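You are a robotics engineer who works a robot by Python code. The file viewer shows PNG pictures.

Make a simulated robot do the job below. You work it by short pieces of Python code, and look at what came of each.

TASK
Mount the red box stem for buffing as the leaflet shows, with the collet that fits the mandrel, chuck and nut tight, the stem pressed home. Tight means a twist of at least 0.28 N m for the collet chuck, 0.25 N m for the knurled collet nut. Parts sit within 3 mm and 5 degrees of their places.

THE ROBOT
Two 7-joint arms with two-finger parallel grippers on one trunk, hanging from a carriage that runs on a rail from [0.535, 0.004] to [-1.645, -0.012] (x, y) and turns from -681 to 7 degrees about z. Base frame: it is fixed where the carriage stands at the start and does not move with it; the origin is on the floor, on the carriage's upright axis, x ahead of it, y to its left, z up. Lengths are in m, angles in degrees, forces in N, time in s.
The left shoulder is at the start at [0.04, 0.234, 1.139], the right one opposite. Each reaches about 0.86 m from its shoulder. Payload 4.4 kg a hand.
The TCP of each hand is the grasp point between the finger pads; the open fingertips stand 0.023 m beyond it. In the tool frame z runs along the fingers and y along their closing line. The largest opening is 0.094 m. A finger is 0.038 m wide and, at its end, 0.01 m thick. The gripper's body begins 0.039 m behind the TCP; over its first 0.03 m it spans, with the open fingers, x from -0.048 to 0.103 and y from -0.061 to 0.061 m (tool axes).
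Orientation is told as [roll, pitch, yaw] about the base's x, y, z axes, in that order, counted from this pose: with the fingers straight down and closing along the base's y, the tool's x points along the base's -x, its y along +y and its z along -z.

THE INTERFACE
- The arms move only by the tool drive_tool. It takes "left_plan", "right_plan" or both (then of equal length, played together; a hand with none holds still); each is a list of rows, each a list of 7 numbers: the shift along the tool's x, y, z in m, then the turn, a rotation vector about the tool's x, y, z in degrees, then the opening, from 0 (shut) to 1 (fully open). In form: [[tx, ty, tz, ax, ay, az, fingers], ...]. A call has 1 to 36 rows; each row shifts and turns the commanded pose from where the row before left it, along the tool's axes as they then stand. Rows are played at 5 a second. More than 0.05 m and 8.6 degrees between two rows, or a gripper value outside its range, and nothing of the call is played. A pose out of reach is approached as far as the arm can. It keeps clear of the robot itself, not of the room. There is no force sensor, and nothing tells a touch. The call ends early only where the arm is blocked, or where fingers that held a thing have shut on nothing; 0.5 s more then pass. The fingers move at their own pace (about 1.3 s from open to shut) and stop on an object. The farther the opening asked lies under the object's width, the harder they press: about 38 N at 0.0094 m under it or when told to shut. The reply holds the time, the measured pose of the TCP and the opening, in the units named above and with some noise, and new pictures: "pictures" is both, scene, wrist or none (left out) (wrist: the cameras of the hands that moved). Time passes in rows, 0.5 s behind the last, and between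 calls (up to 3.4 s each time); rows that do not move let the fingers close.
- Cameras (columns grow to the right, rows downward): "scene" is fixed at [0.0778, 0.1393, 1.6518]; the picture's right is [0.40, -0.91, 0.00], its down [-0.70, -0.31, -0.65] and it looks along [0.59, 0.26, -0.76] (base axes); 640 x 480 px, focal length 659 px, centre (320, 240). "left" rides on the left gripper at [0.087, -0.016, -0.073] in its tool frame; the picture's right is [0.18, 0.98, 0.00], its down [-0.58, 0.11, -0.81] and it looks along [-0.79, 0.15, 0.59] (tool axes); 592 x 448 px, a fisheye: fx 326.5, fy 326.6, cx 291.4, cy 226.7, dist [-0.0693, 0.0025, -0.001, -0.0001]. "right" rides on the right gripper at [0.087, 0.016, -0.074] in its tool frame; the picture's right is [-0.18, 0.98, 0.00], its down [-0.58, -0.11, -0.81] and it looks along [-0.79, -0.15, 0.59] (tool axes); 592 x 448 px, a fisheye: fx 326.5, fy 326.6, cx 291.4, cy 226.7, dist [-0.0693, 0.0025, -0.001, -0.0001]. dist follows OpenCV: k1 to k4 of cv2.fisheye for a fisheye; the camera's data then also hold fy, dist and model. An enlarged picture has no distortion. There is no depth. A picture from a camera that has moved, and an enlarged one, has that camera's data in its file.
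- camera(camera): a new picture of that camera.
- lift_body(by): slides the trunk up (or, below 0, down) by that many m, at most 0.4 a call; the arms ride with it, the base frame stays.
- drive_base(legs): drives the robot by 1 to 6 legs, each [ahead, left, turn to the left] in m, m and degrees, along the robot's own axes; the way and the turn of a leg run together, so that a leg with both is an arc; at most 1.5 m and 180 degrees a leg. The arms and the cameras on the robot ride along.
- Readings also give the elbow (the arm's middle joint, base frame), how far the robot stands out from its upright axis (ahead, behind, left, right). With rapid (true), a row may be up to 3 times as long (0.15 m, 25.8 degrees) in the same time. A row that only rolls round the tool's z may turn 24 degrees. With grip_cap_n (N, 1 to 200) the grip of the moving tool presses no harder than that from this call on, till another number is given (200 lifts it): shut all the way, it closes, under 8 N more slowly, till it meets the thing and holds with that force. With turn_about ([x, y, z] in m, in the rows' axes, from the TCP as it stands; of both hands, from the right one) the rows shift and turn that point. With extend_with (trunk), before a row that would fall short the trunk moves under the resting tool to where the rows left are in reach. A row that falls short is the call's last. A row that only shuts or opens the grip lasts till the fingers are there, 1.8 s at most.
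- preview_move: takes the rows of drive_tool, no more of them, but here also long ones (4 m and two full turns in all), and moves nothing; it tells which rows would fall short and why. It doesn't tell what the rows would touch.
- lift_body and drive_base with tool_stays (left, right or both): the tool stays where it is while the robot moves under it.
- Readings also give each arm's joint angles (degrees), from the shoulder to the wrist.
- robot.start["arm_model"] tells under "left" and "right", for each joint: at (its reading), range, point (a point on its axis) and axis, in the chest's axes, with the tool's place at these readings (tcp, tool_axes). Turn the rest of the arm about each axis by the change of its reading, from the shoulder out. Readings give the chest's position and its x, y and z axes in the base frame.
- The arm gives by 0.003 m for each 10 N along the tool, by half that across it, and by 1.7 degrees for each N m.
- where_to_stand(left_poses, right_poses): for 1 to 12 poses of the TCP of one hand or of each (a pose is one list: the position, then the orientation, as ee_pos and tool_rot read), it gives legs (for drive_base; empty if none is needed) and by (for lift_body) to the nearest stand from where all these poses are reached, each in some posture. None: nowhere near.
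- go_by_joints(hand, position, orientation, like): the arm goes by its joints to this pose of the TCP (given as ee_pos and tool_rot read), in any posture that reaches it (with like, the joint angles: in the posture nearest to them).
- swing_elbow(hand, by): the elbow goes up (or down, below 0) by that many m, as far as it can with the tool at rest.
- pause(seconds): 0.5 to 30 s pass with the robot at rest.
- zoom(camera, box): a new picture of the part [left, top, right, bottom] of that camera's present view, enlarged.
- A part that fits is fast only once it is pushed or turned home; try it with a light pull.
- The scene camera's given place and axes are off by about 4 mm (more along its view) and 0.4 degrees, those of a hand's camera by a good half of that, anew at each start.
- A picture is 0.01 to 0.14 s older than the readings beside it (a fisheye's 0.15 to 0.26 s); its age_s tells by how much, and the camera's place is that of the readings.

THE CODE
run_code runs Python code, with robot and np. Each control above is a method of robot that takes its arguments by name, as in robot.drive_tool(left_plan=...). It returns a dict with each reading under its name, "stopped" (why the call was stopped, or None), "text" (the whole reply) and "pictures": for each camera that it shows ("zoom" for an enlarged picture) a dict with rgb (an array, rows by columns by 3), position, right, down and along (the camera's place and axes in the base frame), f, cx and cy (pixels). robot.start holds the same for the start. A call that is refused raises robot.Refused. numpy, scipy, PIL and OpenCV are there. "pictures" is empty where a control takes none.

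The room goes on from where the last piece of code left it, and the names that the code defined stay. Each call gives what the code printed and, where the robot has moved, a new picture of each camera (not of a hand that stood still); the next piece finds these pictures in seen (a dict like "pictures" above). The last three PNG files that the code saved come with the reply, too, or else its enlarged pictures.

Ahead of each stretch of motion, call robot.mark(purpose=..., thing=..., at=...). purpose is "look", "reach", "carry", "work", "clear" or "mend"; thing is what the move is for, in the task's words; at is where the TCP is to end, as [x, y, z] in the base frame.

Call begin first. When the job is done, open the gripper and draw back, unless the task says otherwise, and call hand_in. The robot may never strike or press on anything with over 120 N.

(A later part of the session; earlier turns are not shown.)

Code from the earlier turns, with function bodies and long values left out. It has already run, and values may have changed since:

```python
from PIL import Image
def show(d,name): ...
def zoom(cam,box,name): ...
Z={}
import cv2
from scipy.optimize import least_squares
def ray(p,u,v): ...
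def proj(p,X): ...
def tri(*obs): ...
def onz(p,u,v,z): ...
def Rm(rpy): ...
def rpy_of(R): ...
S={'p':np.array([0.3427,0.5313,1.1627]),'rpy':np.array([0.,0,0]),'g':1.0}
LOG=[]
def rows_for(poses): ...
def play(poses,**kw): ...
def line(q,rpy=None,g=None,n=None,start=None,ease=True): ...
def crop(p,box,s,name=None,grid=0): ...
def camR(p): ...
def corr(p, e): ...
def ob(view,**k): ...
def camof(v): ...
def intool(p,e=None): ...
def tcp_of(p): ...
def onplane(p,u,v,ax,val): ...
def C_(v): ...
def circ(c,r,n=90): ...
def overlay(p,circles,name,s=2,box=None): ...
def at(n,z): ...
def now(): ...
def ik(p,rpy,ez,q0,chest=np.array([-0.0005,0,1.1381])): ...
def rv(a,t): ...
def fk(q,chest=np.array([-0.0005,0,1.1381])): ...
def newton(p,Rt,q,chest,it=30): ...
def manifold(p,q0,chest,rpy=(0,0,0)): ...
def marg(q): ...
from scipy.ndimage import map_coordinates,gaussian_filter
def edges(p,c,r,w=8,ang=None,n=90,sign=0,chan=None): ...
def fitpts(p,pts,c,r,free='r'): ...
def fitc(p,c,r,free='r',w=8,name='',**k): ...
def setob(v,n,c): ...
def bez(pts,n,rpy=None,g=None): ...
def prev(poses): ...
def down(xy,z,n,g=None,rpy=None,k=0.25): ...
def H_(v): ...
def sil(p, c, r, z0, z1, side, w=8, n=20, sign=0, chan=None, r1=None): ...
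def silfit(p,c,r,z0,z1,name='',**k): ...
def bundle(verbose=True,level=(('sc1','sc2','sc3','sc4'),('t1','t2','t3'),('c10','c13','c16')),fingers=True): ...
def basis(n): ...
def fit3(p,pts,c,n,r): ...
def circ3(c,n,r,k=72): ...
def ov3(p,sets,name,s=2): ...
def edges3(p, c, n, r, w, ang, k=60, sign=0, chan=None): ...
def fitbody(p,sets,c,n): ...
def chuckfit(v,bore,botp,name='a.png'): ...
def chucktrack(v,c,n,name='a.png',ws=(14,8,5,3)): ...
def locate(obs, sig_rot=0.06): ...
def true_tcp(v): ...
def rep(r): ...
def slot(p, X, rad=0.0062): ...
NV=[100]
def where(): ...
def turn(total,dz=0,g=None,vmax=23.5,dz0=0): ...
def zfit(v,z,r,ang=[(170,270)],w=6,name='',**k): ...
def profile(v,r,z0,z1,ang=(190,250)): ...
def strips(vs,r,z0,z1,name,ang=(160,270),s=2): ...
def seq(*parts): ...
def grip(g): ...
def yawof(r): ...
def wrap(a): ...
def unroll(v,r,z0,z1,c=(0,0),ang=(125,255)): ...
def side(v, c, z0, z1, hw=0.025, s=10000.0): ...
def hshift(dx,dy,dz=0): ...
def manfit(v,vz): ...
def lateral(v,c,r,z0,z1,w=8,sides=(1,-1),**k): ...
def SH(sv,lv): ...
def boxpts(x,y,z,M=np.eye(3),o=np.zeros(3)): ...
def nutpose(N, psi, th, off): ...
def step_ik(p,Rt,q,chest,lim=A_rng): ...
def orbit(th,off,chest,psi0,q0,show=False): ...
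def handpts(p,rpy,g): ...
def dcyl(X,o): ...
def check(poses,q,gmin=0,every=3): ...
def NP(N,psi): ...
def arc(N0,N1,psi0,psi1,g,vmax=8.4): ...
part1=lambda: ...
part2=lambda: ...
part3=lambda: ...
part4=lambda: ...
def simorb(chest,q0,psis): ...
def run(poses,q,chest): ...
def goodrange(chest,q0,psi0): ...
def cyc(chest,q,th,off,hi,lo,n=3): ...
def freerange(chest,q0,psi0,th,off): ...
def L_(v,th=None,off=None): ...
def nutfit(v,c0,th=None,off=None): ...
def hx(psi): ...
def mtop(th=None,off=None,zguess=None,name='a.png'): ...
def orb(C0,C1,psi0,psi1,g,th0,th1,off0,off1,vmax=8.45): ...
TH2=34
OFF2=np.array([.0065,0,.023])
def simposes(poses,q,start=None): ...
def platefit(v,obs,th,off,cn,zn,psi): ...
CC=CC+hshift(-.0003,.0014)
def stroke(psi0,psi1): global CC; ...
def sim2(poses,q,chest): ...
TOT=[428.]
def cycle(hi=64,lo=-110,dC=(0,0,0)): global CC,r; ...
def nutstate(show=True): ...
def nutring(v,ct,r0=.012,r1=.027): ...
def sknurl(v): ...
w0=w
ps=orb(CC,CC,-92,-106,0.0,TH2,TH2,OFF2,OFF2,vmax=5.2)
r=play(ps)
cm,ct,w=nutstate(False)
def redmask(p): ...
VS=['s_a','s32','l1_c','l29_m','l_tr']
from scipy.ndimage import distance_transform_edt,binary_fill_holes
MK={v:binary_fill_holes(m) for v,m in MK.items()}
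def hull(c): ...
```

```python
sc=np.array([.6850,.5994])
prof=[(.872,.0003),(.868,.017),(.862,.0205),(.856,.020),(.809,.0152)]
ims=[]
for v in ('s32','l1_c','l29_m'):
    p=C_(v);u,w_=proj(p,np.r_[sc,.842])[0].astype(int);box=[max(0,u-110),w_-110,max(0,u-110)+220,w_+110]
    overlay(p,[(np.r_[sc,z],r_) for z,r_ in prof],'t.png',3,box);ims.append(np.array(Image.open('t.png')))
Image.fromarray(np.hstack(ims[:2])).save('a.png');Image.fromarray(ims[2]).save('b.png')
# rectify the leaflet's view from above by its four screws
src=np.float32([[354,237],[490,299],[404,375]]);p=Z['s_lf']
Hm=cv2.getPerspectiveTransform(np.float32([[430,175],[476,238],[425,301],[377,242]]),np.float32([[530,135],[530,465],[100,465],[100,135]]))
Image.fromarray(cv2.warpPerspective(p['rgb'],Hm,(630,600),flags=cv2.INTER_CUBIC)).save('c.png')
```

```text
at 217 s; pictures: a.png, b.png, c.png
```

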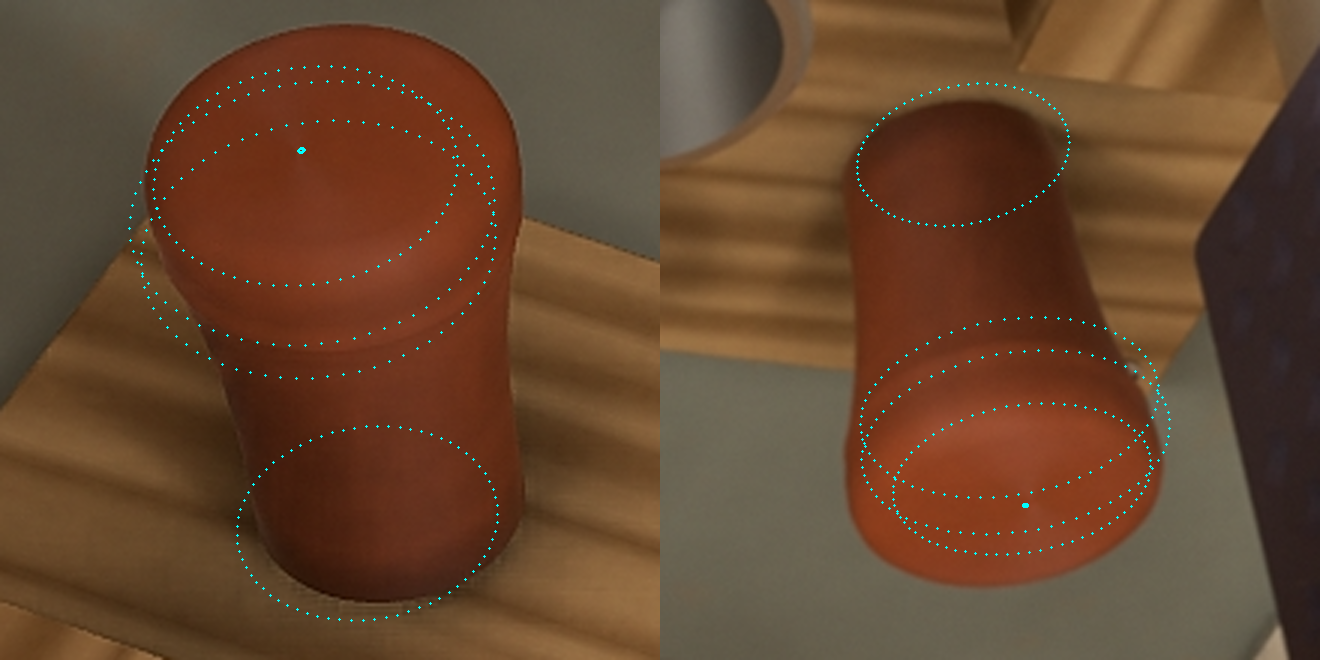

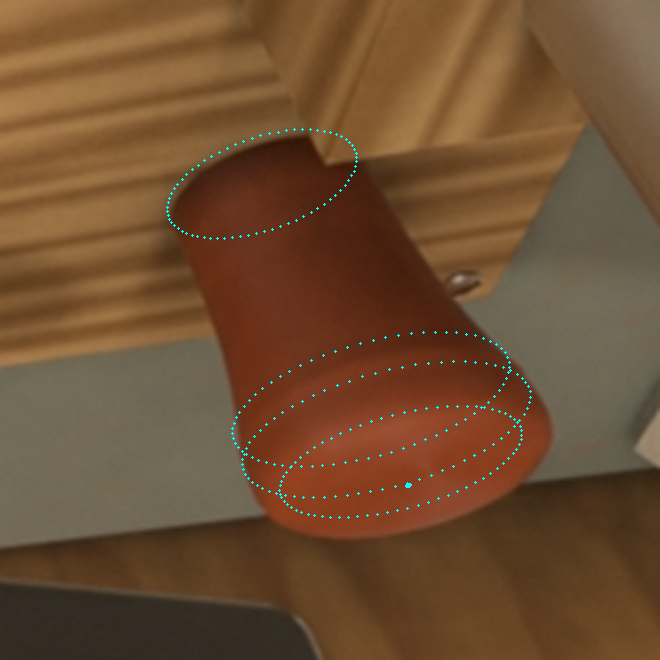

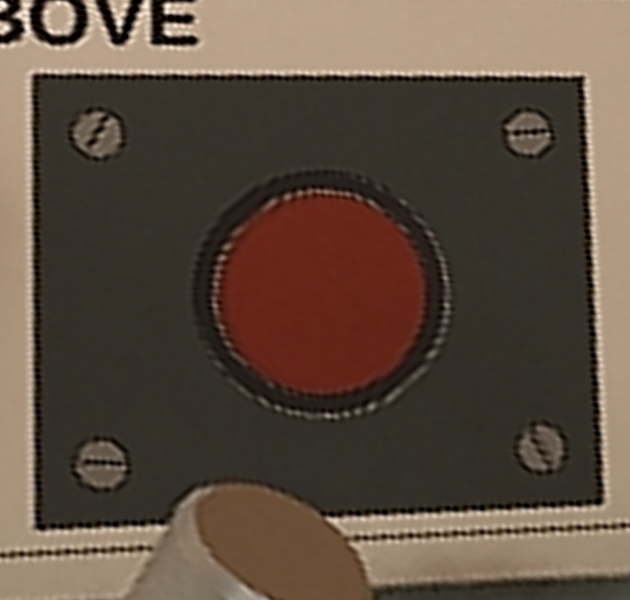

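```python
for v in ('s32','s_a'): cb,rb=fitc(C_(v),[.6895,.599,.8088],.0152,w=6,ang=[(140,290)],name=v)
fitc(C_('l1_c'),[.6895,.599,.8088],.0152,w=6,ang=[(130,290)],name='l1_c')
ctp,rtp=fitc(C_('s32'),[cb[0],cb[1],.866],.0205,w=8,ang=[(-50,120)],name='head, far edge')
sc=cb[:2].copy()
pr=S['p'].copy()
c1=lambda:seq(lambda:grip(.72),lambda:bez([pr+[0,0,.03]+.006*hx(-106),pr+[0,0,.10]+.018*hx(-106),pr+[0.004,0,.135]+.016*hx(-106)],8,rpy=[0,28,-100]))
for yaw,zend in ((-40,.866),(-40,.925)):
    c2=lambda:bez([S['p']+[.03,.01,.03],[sc[0]-.03,sc[1]-.03,1.04],[sc[0],sc[1],1.0],[sc[0],sc[1],zend]],17,rpy=[0,0,yaw])
    ps=seq(c1,c2);check(ps,r['left_joint angles'],every=2);print(robot.preview_move(left_plan=rows_for(ps))['text'])
```

```text
s32 c [0.6892 0.5986 0.8088] r mm 15.86 med 0.031 n 37
s_a c [0.689  0.5986 0.8088] r mm 15.75 med 0.013 n 37
l1_c c [0.6892 0.5992 0.8088] r mm 15.93 med 0.014 n 40
head, far edge c [0.6905 0.5997 0.866 ] r mm 20.49 med 0.009 n 42
0 True [0.456 0.415 0.906] [   0.   34. -106.] [-28. 116.  17. 141.  71. -89. -41.] body 7 mandrel fing 13 chuck fore 52 wrist 47 zmin 0.8760
2 True [0.455 0.412 0.921] [   0.   33. -105.] [-26. 116.  18. 141.  75. -90. -42.] body 10 mandrel fing 21 mandrel fore 62 wrist 56 zmin 0.8915
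4 True [0.454 0.405 0.971] [   0.   31. -103.] [-18. 117.  22. 139.  86. -94. -45.] body 22 mandrel fing 20 mandrel fore 100 wrist 95 zmin 0.9418
6 True [0.454 0.4   1.023] [   0.   29. -101.] [-13. 118.  25. 135.  95. -97. -48.] body 69 mandrel fing 23 mandrel fore 143 wrist 141 zmin 0.9939
8 True [0.456 0.4   1.041] [   0.   28. -100.] [-11. 119.  27. 133.  98. -98. -50.] body 86 mandrel fing 33 mandrel fore 158 wrist 156 zmin 1.0114
10 True [0.461 0.402 1.044] [  0.  27. -98.] [-12. 119.  27. 131. 100. -98. -49.] body 88 mandrel fing 33 mandrel fore 159 wrist 157 zmin 1.0152
12 True [0.484 0.418 1.051] [  0.  24. -92.] [-14. 120.  27. 124. 101. -98. -50.] body 84 mandrel fing 23 mandrel fore 159 wrist 156 zmin 1.0217
14 True [0.533 0.458 1.05 ] [  0.  20. -83.] [-20. 122.  27. 110. 103. -95. -52.] body 77 mandrel fing 23 mandrel fore 158 wrist 153 zmin 1.0214
16 True [0.597 0.514 1.034] [  0.  15. -73.] [-31. 125.  28.  90. 106. -91. -56.] body 111 mandrel fing 96 mandrel fore 161 wrist 171 zmin 1.0064
18 True [0.651 0.562 1.   ] [  0.  10. -62.] [-45. 128.  31.  70. 113. -86. -59.] body 164 stem fing 103 stem fore 150 wrist 203 zmin 0.9741
20 True [0.679 0.589 0.953] [  0.   6. -52.] [-56. 130.  33.  58. 119. -82. -58.] body 118 stem fing 57 stem fore 123 wrist 217 zmin 0.9279
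22 True [0.688 0.597 0.903] [  0.   2. -44.] [-63. 129.  35.  54. 122. -76. -54.] body 70 stem fing 15 stem fore 99 wrist 214 zmin 0.8794
24 True [0.689 0.599 0.871] [  0.   0. -41.] [-66. 128.  35.  54. 124. -72. -51.] body 38 stem fing 11 stem fore 87 wrist 209 zmin 0.8474
25 True [0.689 0.599 0.866] [  0.   0. -40.] [-66. 129.  34.  54. 126. -71. -51.] body 33 stem fing 11 stem fore 85 wrist 209 zmin 0.8430
every row is in reach
0 True [0.456 0.415 0.906] [   0.   34. -106.] [-28. 116.  17. 141.  71. -89. -41.] body 7 mandrel fing 13 chuck fore 52 wrist 47 zmin 0.8760
2 True [0.455 0.412 0.921] [   0.   33. -105.] [-26. 116.  18. 141.  75. -90. -42.] body 10 mandrel fing 21 mandrel fore 62 wrist 56 zmin 0.8915
4 True [0.454 0.405 0.971] [   0.   31. -103.] [-18. 117.  22. 139.  86. -94. -45.] body 22 mandrel fing 20 mandrel fore 100 wrist 95 zmin 0.9418
6 True [0.454 0.4   1.023] [   0.   29. -101.] [-13. 118.  25. 135.  95. -97. -48.] body 69 mandrel fing 23 mandrel fore 143 wrist 141 zmin 0.9939
8 True [0.456 0.4   1.041] [   0.   28. -100.] [-11. 119.  27. 133.  98. -98. -50.] body 86 mandrel fing 33 mandrel fore 158 wrist 156 zmin 1.0114
10 True [0.461 0.402 1.044] [  0.  27. -98.] [-12. 119.  27. 131. 100. -98. -49.] body 88 mandrel fing 33 mandrel fore 159 wrist 157 zmin 1.0152
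12 True [0.484 0.418 1.051] [  0.  24. -92.] [-14. 120.  27. 124. 101. -98. -50.] body 84 mandrel fing 23 mandrel fore 159 wrist 156 zmin 1.0218
14 True [0.533 0.458 1.05 ] [  0.  20. -83.] [-20. 122.  27. 110. 103. -95. -52.] body 77 mandrel fing 24 mandrel fore 159 wrist 153 zmin 1.0217
16 True [0.597 0.514 1.036] [  0.  15. -73.] [-31. 125.  28.  90. 107. -91. -57.] body 113 mandrel fing 96 mandrel fore 162 wrist 173 zmin 1.0089
18 True [0.651 0.562 1.01 ] [  0.  10. -62.] [-44. 128.  31.  69. 113. -87. -60.] body 172 mandrel fing 112 stem fore 155 wrist 209 zmin 0.9838
20 True [0.679 0.589 0.977] [  0.   6. -52.] [-54. 130.  33.  56. 119. -84. -59.] body 142 stem fing 81 stem fore 134 wrist 228 zmin 0.9523
22 True [0.688 0.597 0.946] [  0.   2. -44.] [-59. 130.  35.  53. 122. -81. -54.] body 113 stem fing 53 stem fore 117 wrist 227 zmin 0.9227
24 True [0.689 0.599 0.928] [  0.   0. -41.] [-60. 129.  35.  53. 124. -78. -51.] body 95 stem fing 34 stem fore 110 wrist 222 zmin 0.9045
25 True [0.689 0.599 0.925] [  0.   0. -40.] [-61. 129.  35.  54. 124. -78. -50.] body 92 stem fing 32 stem fore 110 wrist 221 zmin 0.9020
every row is in reach
at 217 s; pictures: scene
```

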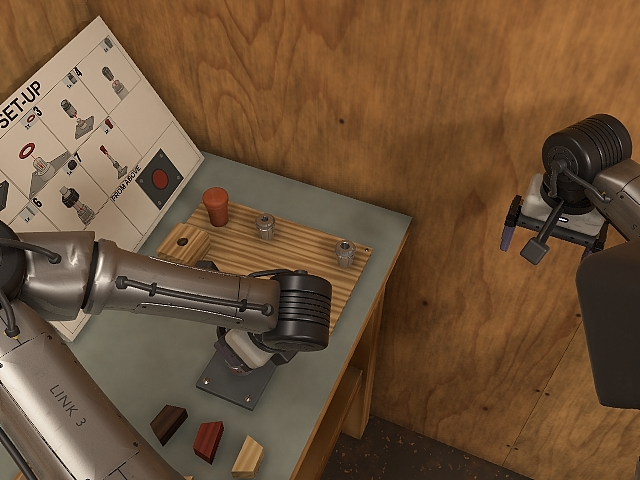

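```python
import inspect
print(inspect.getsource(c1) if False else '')
ps=c1()
for p in ps: print(np.round(p[0],4),np.round(p[1],1),p[2])
allp=seq(c1,c2)
for p in allp[len(ps):]: print(np.round(p[0],4),np.round(p[1],1),p[2])
print(len(allp))
print(r.keys())
q=check(allp,[-29.1,117,18.5,140,72.7,-89.3,-39.5],every=2)
```

```text
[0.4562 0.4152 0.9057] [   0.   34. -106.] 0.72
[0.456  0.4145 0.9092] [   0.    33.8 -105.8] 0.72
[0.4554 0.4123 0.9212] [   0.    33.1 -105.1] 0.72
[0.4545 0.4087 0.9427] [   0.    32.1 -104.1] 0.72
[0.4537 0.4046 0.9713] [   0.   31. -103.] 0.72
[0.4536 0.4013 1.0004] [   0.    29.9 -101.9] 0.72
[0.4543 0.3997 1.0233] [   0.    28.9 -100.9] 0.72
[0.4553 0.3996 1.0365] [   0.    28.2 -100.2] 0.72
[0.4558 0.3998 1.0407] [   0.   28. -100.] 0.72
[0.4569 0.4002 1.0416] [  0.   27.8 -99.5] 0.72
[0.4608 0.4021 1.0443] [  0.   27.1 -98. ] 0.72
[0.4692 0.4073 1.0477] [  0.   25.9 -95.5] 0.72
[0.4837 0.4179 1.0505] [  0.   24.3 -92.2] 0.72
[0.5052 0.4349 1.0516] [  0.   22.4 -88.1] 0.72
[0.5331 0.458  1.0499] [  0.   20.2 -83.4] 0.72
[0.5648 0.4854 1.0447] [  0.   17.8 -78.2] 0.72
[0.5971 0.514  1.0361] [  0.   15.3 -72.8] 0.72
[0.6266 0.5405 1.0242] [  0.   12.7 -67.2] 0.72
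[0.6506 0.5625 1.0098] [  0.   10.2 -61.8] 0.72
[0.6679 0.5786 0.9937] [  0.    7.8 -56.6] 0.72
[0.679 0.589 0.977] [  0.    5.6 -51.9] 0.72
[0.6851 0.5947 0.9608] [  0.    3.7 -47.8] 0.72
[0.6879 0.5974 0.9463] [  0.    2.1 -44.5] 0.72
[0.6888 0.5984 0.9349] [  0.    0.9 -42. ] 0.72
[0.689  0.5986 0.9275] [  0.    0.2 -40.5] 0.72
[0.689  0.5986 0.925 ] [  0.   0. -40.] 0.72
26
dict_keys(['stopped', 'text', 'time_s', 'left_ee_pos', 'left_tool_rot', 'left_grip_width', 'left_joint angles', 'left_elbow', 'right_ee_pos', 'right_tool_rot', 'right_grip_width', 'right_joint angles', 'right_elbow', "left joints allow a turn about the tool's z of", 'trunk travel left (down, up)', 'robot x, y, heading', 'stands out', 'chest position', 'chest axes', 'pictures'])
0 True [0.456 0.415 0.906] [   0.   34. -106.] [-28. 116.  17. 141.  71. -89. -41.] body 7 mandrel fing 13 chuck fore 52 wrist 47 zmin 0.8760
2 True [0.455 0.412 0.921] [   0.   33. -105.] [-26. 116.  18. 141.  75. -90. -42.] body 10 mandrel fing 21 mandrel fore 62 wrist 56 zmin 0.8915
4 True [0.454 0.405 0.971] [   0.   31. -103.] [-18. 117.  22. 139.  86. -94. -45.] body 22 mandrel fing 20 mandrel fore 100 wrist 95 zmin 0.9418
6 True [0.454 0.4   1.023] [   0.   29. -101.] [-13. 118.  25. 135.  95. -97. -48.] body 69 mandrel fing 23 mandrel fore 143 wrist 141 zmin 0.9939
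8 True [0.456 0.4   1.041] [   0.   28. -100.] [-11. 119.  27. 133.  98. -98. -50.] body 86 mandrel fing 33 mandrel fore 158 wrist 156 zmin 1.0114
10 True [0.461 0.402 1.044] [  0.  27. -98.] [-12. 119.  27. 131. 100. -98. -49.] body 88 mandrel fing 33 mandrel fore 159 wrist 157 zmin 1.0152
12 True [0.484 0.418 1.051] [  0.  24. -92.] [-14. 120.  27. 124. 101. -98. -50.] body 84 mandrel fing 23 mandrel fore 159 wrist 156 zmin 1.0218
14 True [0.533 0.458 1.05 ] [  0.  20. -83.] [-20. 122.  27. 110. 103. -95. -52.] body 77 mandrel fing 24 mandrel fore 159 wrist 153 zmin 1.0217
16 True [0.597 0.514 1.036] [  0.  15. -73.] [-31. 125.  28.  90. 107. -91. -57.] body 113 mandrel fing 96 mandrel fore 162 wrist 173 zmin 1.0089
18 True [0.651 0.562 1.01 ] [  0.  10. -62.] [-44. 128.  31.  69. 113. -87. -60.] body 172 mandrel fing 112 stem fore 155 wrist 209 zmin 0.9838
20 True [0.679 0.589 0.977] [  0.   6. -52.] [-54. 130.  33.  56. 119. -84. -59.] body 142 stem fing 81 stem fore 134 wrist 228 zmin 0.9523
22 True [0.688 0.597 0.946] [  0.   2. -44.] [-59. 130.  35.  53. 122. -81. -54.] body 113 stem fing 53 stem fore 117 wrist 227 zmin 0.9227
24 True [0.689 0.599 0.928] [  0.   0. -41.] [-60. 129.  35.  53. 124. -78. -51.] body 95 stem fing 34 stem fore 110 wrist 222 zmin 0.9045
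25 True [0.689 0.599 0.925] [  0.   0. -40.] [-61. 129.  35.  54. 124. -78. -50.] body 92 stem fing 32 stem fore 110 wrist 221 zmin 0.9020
at 217 s; pictures: none, as the robot has not moved
```

```python
robot.mark(purpose='clear',thing='knurled collet nut',at=[0.4558,0.3998,1.0407])
r=play(c1())
if not r['stopped']:
    robot.mark(purpose='reach',thing='red box stem',at=[0.689,0.5986,0.866])
    r=play(c2())
Z['ls1']=robot.camera(camera='left')['pictures']['left']
Z['ss1']=zoom('scene',[170,225,290,375],'z1.png')
```

```text
t 219.5 pos [0.4586, 0.3999, 1.0436] rot [-0.2, 27.9, -100.2] w 0.0674 | d mm [2.8 0.1 2.9] dyaw -0.2 chest [0.0, 0.0] 0.0012 J [-12.4, 119.3, 27.5, 132.2, 98.6, -98.4, -50.1] stop None
t 223.4 pos [0.6926, 0.598, 0.9237] rot [-0.3, -0.2, -40.2] w 0.0674 | d mm [ 3.6 -0.6 -1.3] dyaw -0.2 chest [0.0001, 0.0] 0.0012 J [-61.8, 129.5, 35.6, 52.0, 124.4, -77.9, -51.0] stop None
at 223 s; pictures: scene, left, z1.png
```

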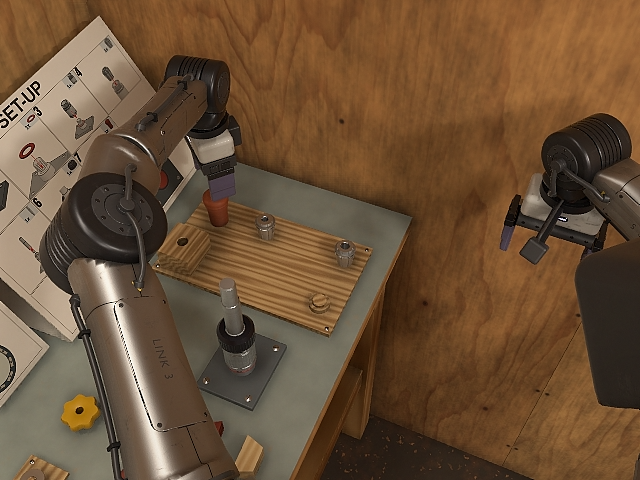

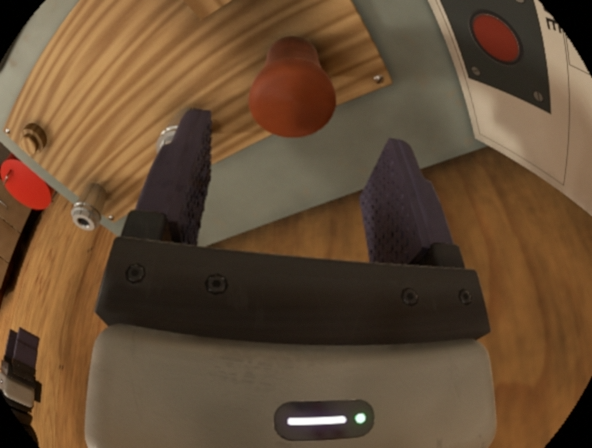

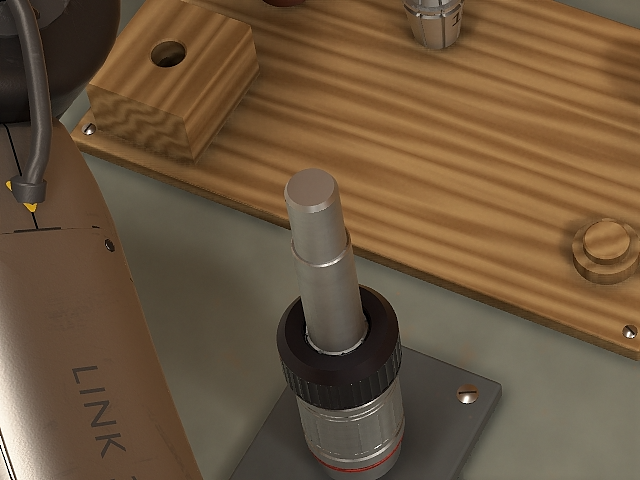

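```python
Z['ls2']=zoom('left',[220,20,370,150],'z1.png')
Z['ss2']=zoom('scene',[170,150,270,245],'z2.png')
now()
print(true_tcp('ls2')[0],rpy_of(true_tcp('ls2')[1]))
p=H_('ls2')
zt=S['p'][2]
overlay(p,[(np.array([0,0,0.808-zt]),.0158),(np.array([0,0,0.862-zt]),.0208),(np.array([0,0,0.869-zt]),.016)],'z3.png',s=1.5)
```

```text
tcp from cam [0.6922 0.5955 0.9259] [ -0.37  -0.28 -40.23] d mm [ 3.2 -3.1  0.9]
[0.6922108  0.5954984  0.92592151] [ -0.36994431  -0.2758676  -40.23149061]
at 223 s; pictures: z1.png, z2.png, z3.png
```

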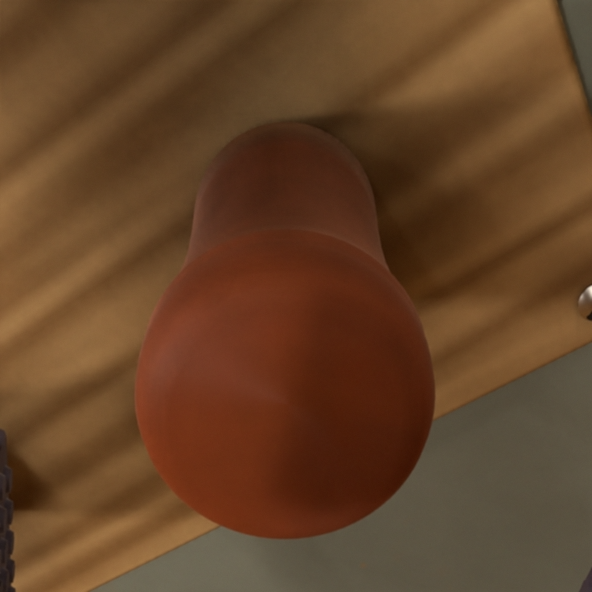

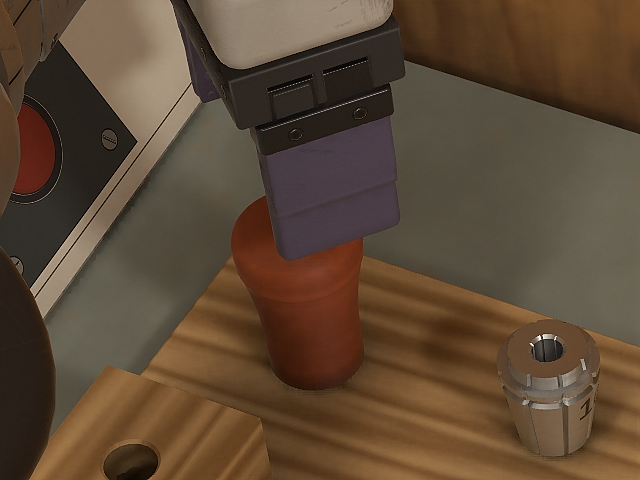

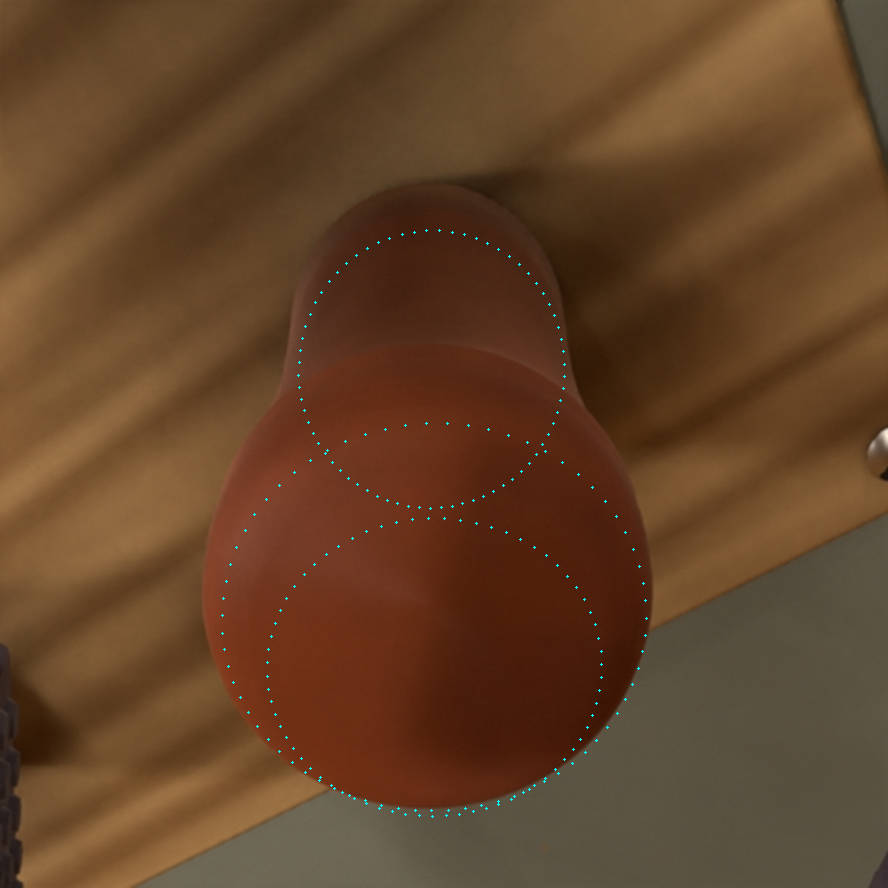

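```python
p=H_('ls2')
for zz in (0.866,0.870,0.874): print(zz,onz(p,288,403,zz-0.925))
c,rr=fitc(p,[-.005,0,0.809-.925],.0158,free='r',w=10,ang=[(100,260)],name='base')
c2_,rr2=fitc(p,[-.005,0,0.862-.925],.0215,free='r',w=16,ang=[(-120,120)],name='head')
overlay(p,[(c,rr),(c2_,rr2)],'z3.png',s=1.5)
```

```text
0.866 [-0.00582311 -0.00126609 -0.059     ]
0.87 [-0.00820074 -0.00173907 -0.055     ]
0.874 [-0.01057836 -0.00221205 -0.051     ]
base c [-0.0047 -0.0014 -0.116 ] r mm 15.93 med 0.037 n 40
head c [-0.0014 -0.001  -0.063 ] r mm 21.9 med 0.119 n 60
at 223 s; pictures: z3.png
```

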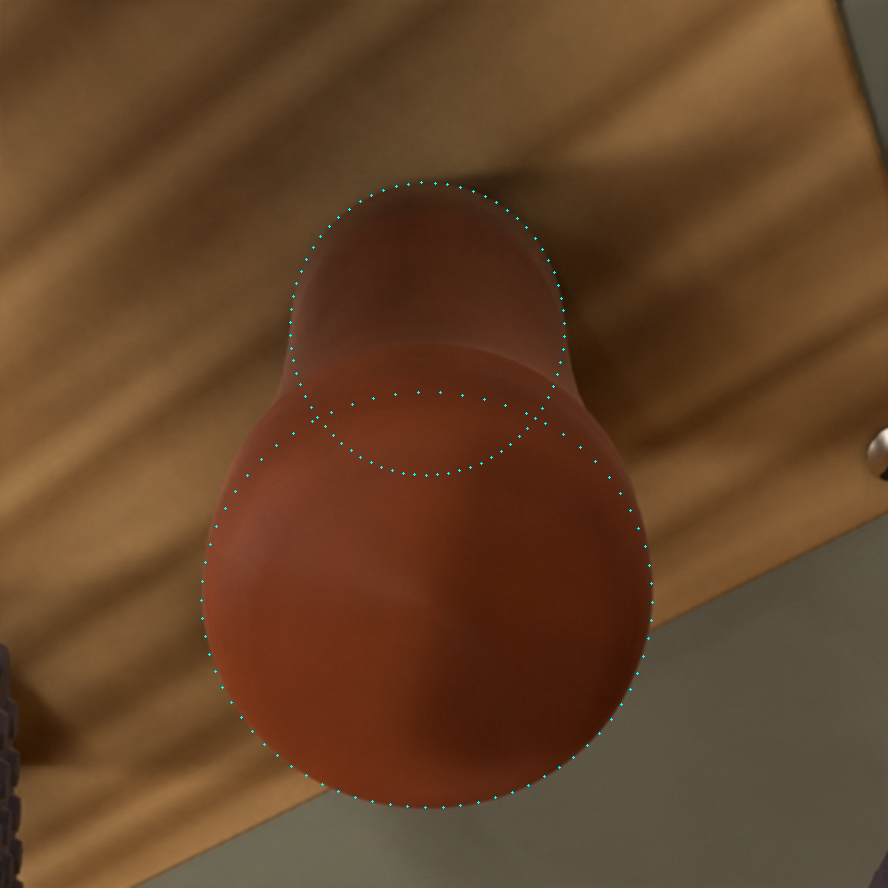

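```python
for i in range(4): now()
print([k for k in Z.keys()])
for (s_,r_) in LOG[-8:]:
    print(np.round(s_['p'],4),np.round(s_['rpy']),s_['g'],((np.array(r_['left_ee_pos'])-s_['p'])*1000).round(1))
```

```text
tcp from cam [0.6922 0.5955 0.9259] [ -0.37  -0.28 -40.23] d mm [ 3.2 -3.1  0.9]
tcp from cam [0.6922 0.5955 0.9259] [ -0.37  -0.28 -40.23] d mm [ 3.2 -3.1  0.9]
tcp from cam [0.6922 0.5955 0.9259] [ -0.37  -0.28 -40.23] d mm [ 3.2 -3.1  0.9]
tcp from cam [0.6922 0.5955 0.9259] [ -0.37  -0.28 -40.23] d mm [ 3.2 -3.1  0.9]
['l1', 'l2', 's1', 's_sp', 'l_sp', 'l_tr', 's_a', 's_b', 'r_tr', 's_3', 's_5', 'l_5', 's_w', 'r_w', 'r_c', 's_tr', 'l1_full', 'l1_lf', 'l1_5', 's_5b', 'l1_sp', 'l1_w', 'l1_c', 'f_L', 'f_R', 'l2_w', 'l2_n', 'l2_s', 's0', 'r0', 'l0', 'l3_w', 'l4_w', 'l5_w', 'l6_w', 'l6_p', 's6', 's_lf', 'l7_w', 's7', 'l7_p', 'l8', 's8', 'l8_c', 'l8_s', 'l9', 'l10', 'l10_z', 's10', 'l10_t', 'l10_c', 's10_t', 'l11_c', 's11', 'l12_c', 'l13_c', 'l13_w', 'l14_c', 's14', 'l15_c', 'l15_d', 'l16_c', 's16', 'l16_p', 'l17_c', 's17', 'l101_sc1', 'l101_sc3', 'l101_sc4', 'l102_sc1', 'l102_sc3', 'l102_sc4', 'l18_c', 'l19_c', 's19', 'l20', 's20', 's21', 's22', 's23', 'l23', 'l24', 's24', 'l25', 'l26', 's_6', 'l27', 's27', 'l28', 'l29', 's29', 'l29_m', 'l30', 'l31', 's31', 'l31_f', 'l32', 's32', 'l32_z', 'l32_t', 'l32_s', 'l33_z', 's33', 'l33_p', 'l34', 's34', 'l34_z', 'l34_y', 's34_h', 's35', 'l35', 'l36', 's36', 's36_m', 'l37', 's37', 'l38', 'l39', 's39', 'l40', 's40', 's40_h', 'l103', 'l104', 'l41', 's41', 'l105', 'l42', 's42', 'l106', 'l43', 'l44', 's44', 'l107', 'l108', 'l109', 'l110', 'l111', 'l112', 'l113', 'l114', 'l115', 'l116', 'l117', 'l118', 'l119', 'l120', 'l121', 's50', 'l122', 'l123', 's51', 'l51_h', 'l124', 'l125', 'l52_h', 'ls1', 'ss1', 'ls2', 'ss2']
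[0.4693 0.4491 0.907 ] [ 0. 34. 64.] 0.7 [ 1.9 -0.7  1. ]
[0.455  0.4156 0.9063] [   0.   34. -110.] 0.0 [ 1.4 -0.1  1.1]
[0.4693 0.4491 0.9063] [ 0. 34. 64.] 0.7 [ 4.1 -0.1  1.9]
[0.4698 0.4166 0.9058] [  0.  34. -62.] 0.0 [ 0.8 -0.1  1. ]
[0.4606 0.4145 0.9057] [  0.  34. -92.] 0.0 [1.6 0.7 1.4]
[0.4562 0.4152 0.9057] [   0.   34. -106.] 0.0 [ 0.9 -2.2  0.6]
[0.4558 0.3998 1.0407] [   0.   28. -100.] 0.72 [2.8 0.1 2.9]
[0.689  0.5986 0.925 ] [  0.   0. -40.] 0.72 [ 3.6 -0.6 -1.3]
at 223 s; pictures: none, as the robot has not moved
```

```python
def redmask(im):
    im=gaussian_filter(im.astype(float),(1,1,0));return (im[...,0]/(im[...,1]+1))
def outline(p,seed,thr):
    m=(redmask(p['rgb'])>thr).astype(np.uint8)
    m=cv2.morphologyEx(m,cv2.MORPH_OPEN,np.ones((7,7),np.uint8))
    n,lab=cv2.connectedComponents(m);k=lab[int(seed[1]),int(seed[0])]
    cs,_=cv2.findContours((lab==k).astype(np.uint8),cv2.RETR_EXTERNAL,cv2.CHAIN_APPROX_NONE);return max(cs,key=len)[:,0,:].astype(float)
def profile(p,pts,c,zs):
    o=p['position'];D=np.array([ray(p,*u)[1] for u in pts]);out=[]
    for z in zs:
        X=o+D*((z-o[2])/D[:,2])[:,None];out.append(np.hypot(*(X[:,:2]-np.array(c[:2])).T).min())
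    return np.array(out)
p=H_('ls2');pts=outline(p,(288,403),1.85)
im=p['rgb'].copy()
for u,v in pts[::4]: cv2.circle(im,(int(u),int(v)),1,(0,255,255),-1)
Image.fromarray(im).save('z1.png')
zs=np.arange(.808,.876,.003)
pr=profile(p,pts,[-.0047,-.0014],zs-.925)
for z,a in zip(zs,pr): print(round(z,3),round(a*1000,2))
ps_=C_('s_tr');uv=proj(ps_,np.array([[sc[0],sc[1],.84]]))[0];print(uv)
b=[int(uv[0]-70),int(max(0,uv[1]-70)),int(uv[0]+70),int(uv[1]+70)]
Image.fromarray(crop(ps_['rgb'],b,5)).save('z2.png')
```

```text
0.808 0.98
0.811 0.34
0.814 1.63
0.817 2.94
0.82 4.24
0.823 5.55
0.826 6.85
0.829 8.15
0.832 9.46
0.835 10.76
0.838 12.07
0.841 13.36
0.844 14.65
0.847 15.94
0.85 17.24
0.853 18.54
0.856 19.24
0.859 19.93
0.862 20.52
0.865 20.68
0.868 20.11
0.871 17.95
0.874 15.64
[205.75920261 100.50338889]
at 223 s; pictures: z1.png, z2.png
```

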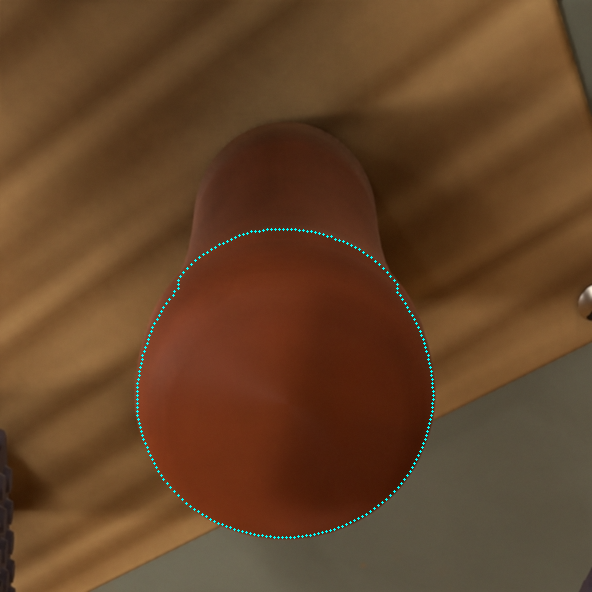

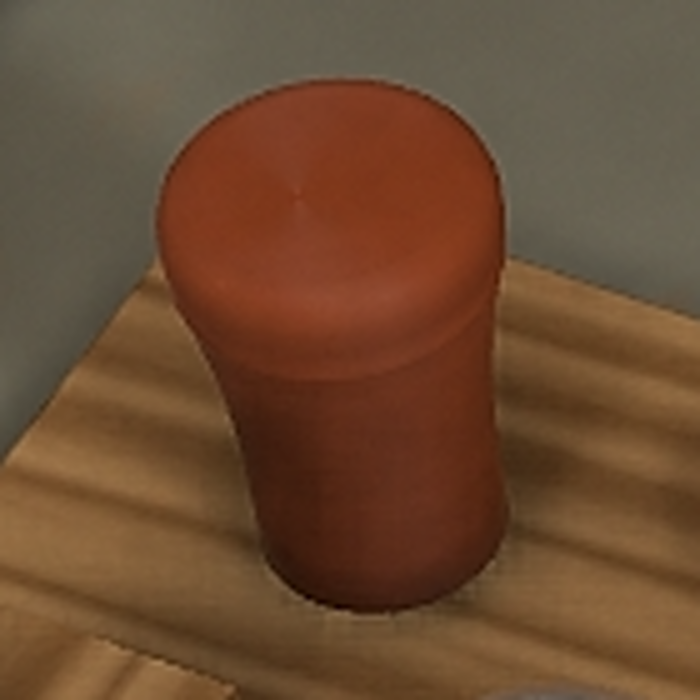

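```python
tgt=S['p']+hshift(-.0047,-.0014)
ps=down(tgt[:2],0.864,6,k=0.5)
prev(ps)
robot.mark(purpose='reach',thing='red box stem',at=[float(tgt[0]),float(tgt[1]),0.864])
r=play(ps)
Z['ls3']=zoom('left',[190,50,410,270],'z1.png')
Z['ss3']=zoom('scene',[170,150,270,245],'z2.png')
now()
p=H_('ls3');zt=S['p'][2]
overlay(p,[(np.array([0,0,0.809-zt]),.0159),(np.array([0,0,0.865-zt]),.0207),(np.array([0,0,0.855-zt]),.019)],'z3.png',s=1.5)
```

```text
t 225.0 pos [0.6889, 0.5994, 0.8635] rot [-0.3, -0.2, -40.2] w 0.0674 | d mm [ 4.4 -1.1 -0.5] dyaw -0.2 chest [-0.0001, 0.0] 0.0011 J [-66.3, 128.9, 33.0, 53.9, 126.5, -70.6, -51.4] stop None
tcp from cam [0.6883 0.5998 0.8646] [ -0.27  -0.26 -40.09] d mm [ 3.7 -0.7  0.6]
at 225 s; pictures: scene, left, z1.png, z2.png, z3.png
```

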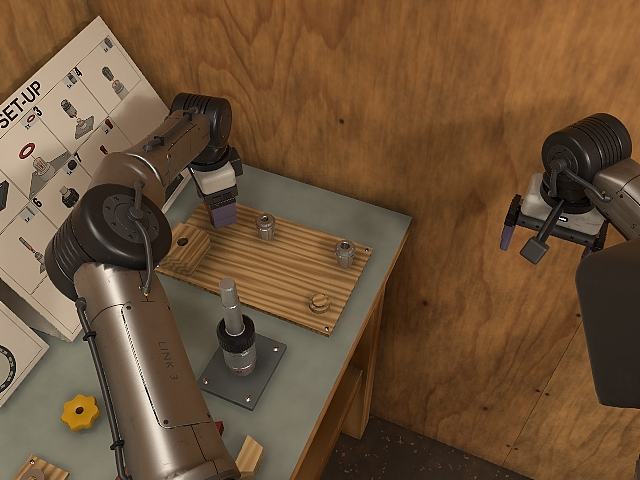

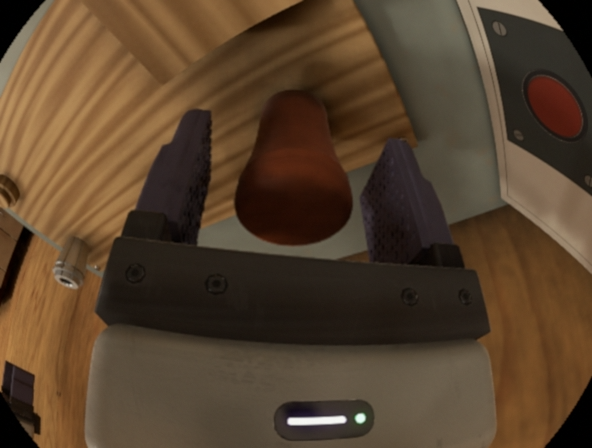

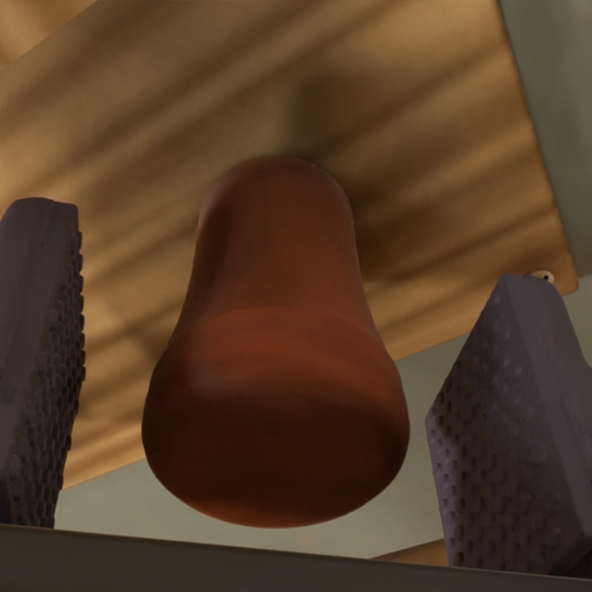

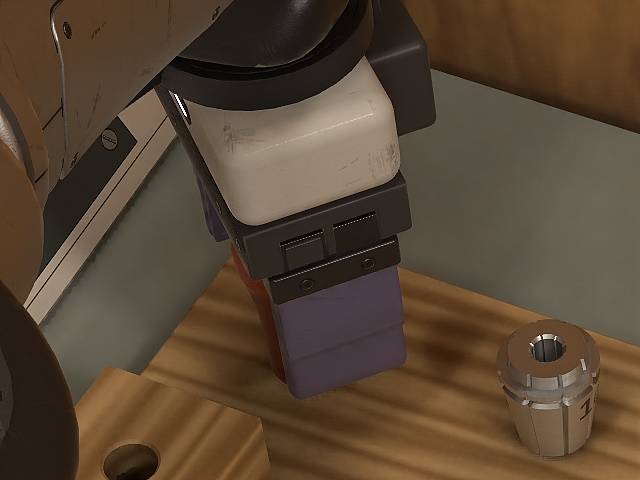

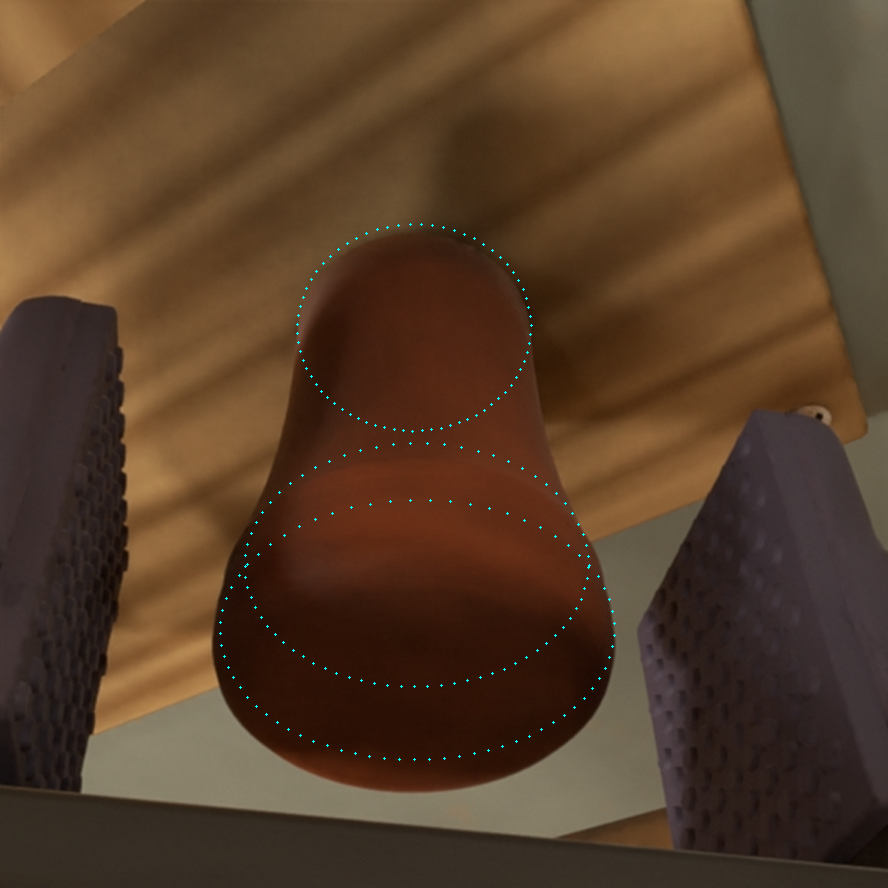

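```python
pA=H_('ls2');pB=H_('ls3')
offA=np.array([-.0047,-.0014,-.061])  # B origin in A
eA=edges(pA,np.array([-.0047,-.0014,-.116]),.0159,4,[(100,260)])
cB,rB=fitc(pB,[0,0,-.054],.0159,free='z',w=8,ang=[(105,255)],name='baseB',chan=[1,-1.5,0])
eB=edges(pB,cB,rB,4,[(105,255)],chan=[1,-1.5,0])
# step under the head
cA2,rA2=fitc(pA,[-.0047,-.0014,.8555-.925],.0195,free='',w=8,ang=[(135,225)],name='stepA')
eA2=edges(pA,cA2,rA2,4,[(135,225)])
cB2,rB2=fitc(pB,[0,0,-.006],.0195,free='',w=8,ang=[(135,225)],name='stepB')
eB2=edges(pB,cB2,rB2,4,[(135,225)])
def res(p,pts,c,r):
    o=p['position'];D=np.array([ray(p,*u)[1] for u in pts]);return (np.hypot(*((o+D*((c[2]-o[2])/D[:,2])[:,None])[:,:2]-c[:2]).T)-r)*1000
def f(x):
    c=np.r_[x[:2],x[2]];c_=np.r_[x[:2],x[4]]
    return np.r_[res(pA,eA,c+offA,x[3]),res(pB,eB,c,x[3]),res(pA,eA2,c_+offA,x[5]),res(pB,eB2,c_,x[5])]
s=least_squares(f,[0,0,-.055,.0159,-.007,.0195],loss='cauchy',f_scale=.15,x_scale=.001);print((s.x*1000).round(2),np.median(np.abs(s.fun)))
x=s.x
overlay(pB,[(np.r_[x[:2],x[2]],x[3]),(np.r_[x[:2],x[4]],x[5])],'z1.png',s=1.5)
ptsB=outline(pB,(276,400),1.9)
im=pB['rgb'].copy()
for u,v in ptsB[::4]: cv2.circle(im,(int(u),int(v)),1,(0,255,255),-1)
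Image.fromarray(im).save('z2.png')
zs=np.arange(-.008,.014,.002)
for z,a,b in zip(zs,profile(pA,pts[pts[:,1]>330],x[:2]+offA[:2],zs+offA[2]),profile(pB,ptsB[ptsB[:,1]>370],x[:2],zs)): print(round(z,3),round(a*1000,2),round(b*1000,2))
```

```text
baseB c [ 0.0056  0.0005 -0.0627] r mm 15.9 med 0.082 n 37
stepA c [-0.005  -0.0015 -0.0695] r mm 19.5 med 0.092 n 22
stepB c [-0.0001 -0.0001 -0.006 ] r mm 19.5 med 0.109 n 22
[ -2.57  -0.56 -49.06  15.39  -2.62  19.68] 0.0630642337523836
-0.008 19.45 18.19
-0.006 19.43 18.06
-0.004 19.46 18.15
-0.002 19.55 18.47
0.0 19.71 18.93
0.002 19.89 19.23
0.004 20.05 19.37
0.006 20.06 19.19
0.008 19.58 18.35
0.01 18.25 15.67
0.012 16.72 12.69
at 225 s; pictures: z1.png, z2.png
```

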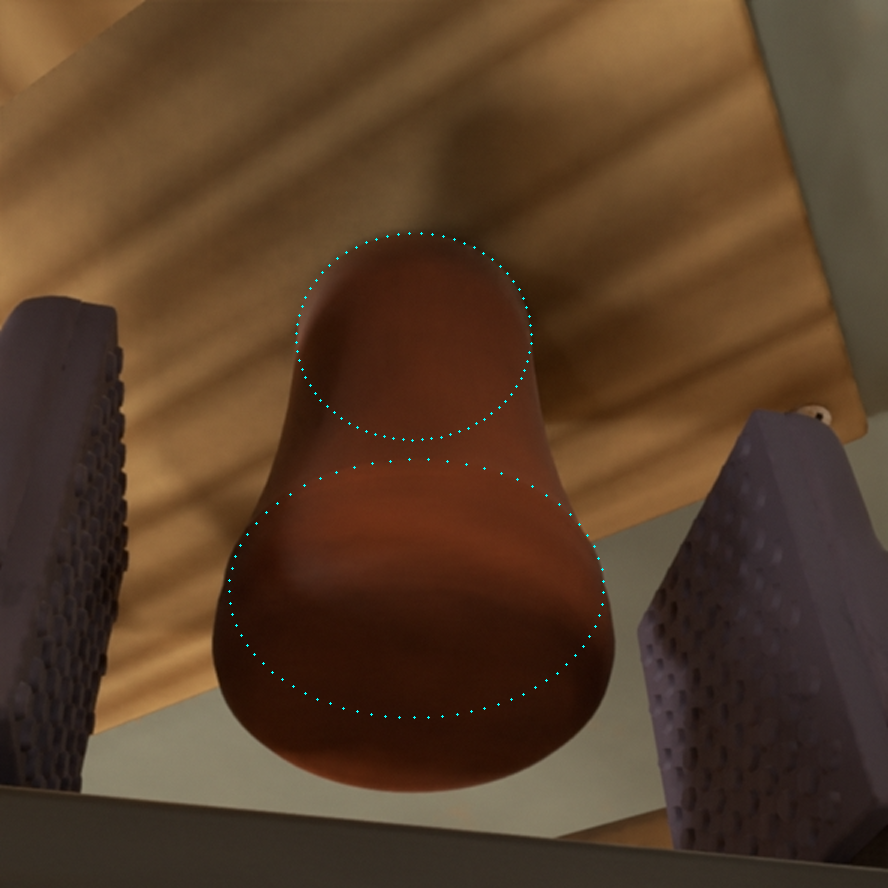

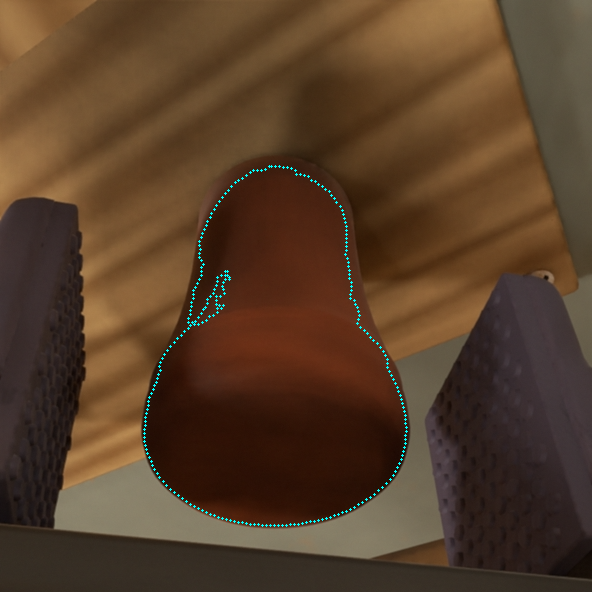

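```python
p3=C_('ss3');p2=C_('ss2')
Image.fromarray(crop(p3['rgb'],[220,220,430,420],4)).save('z1.png')
# stem axis azimuth from ss2
for v in ('ss2','s_tr'):
    lateral(v,sc,.0207,.863,.868,w=6,chan=[1,-1,0])
    lateral(v,sc,.0158,.811,.82,w=6,chan=[0,1,0])
for pp,zt,uv in ((p3,.864,(352,383)),(p2,.925,(341,245))):
    X=onz(pp,*uv,zt-.023);print(X, X+hshift(0,.0437), 'stem in hand', (np.array(sc[:2])-(X+hshift(0,.0437))[:2])@hshift(1,0)[:2],(np.array(sc[:2])-(X+hshift(0,.0437))[:2])@hshift(0,1)[:2])
Image.fromarray(crop(p2['rgb'],[220,100,430,300],4)).save('z2.png')
```

```text
ss2 0.863 0.868 edges mm [[-20.82, 0.28], [21.18, 0.08]] centre 0.18 dia 42.0
ss2 0.811 0.82 edges mm [[-15.39, 0.21], [15.55, 0.08]] centre 0.08 dia 30.94
s_tr 0.863 0.868 edges mm [[-20.55, 0.0], [21.15, 0.15]] centre 0.3 dia 41.7
s_tr 0.811 0.82 edges mm [[-15.33, 0.16], [15.8, 0.08]] centre 0.24 dia 31.13
[0.65965791 0.56457215 0.841     ] [0.68774773 0.59804829 0.841     ] stem in hand 0.0006547302125999917 0.0012387729465980662
[0.66346919 0.56306957 0.902     ] [0.69155901 0.59654572 0.902     ] stem in hand -0.0032307213848720277 -6.0030771899200536e-05
at 225 s; pictures: z1.png, z2.png
```

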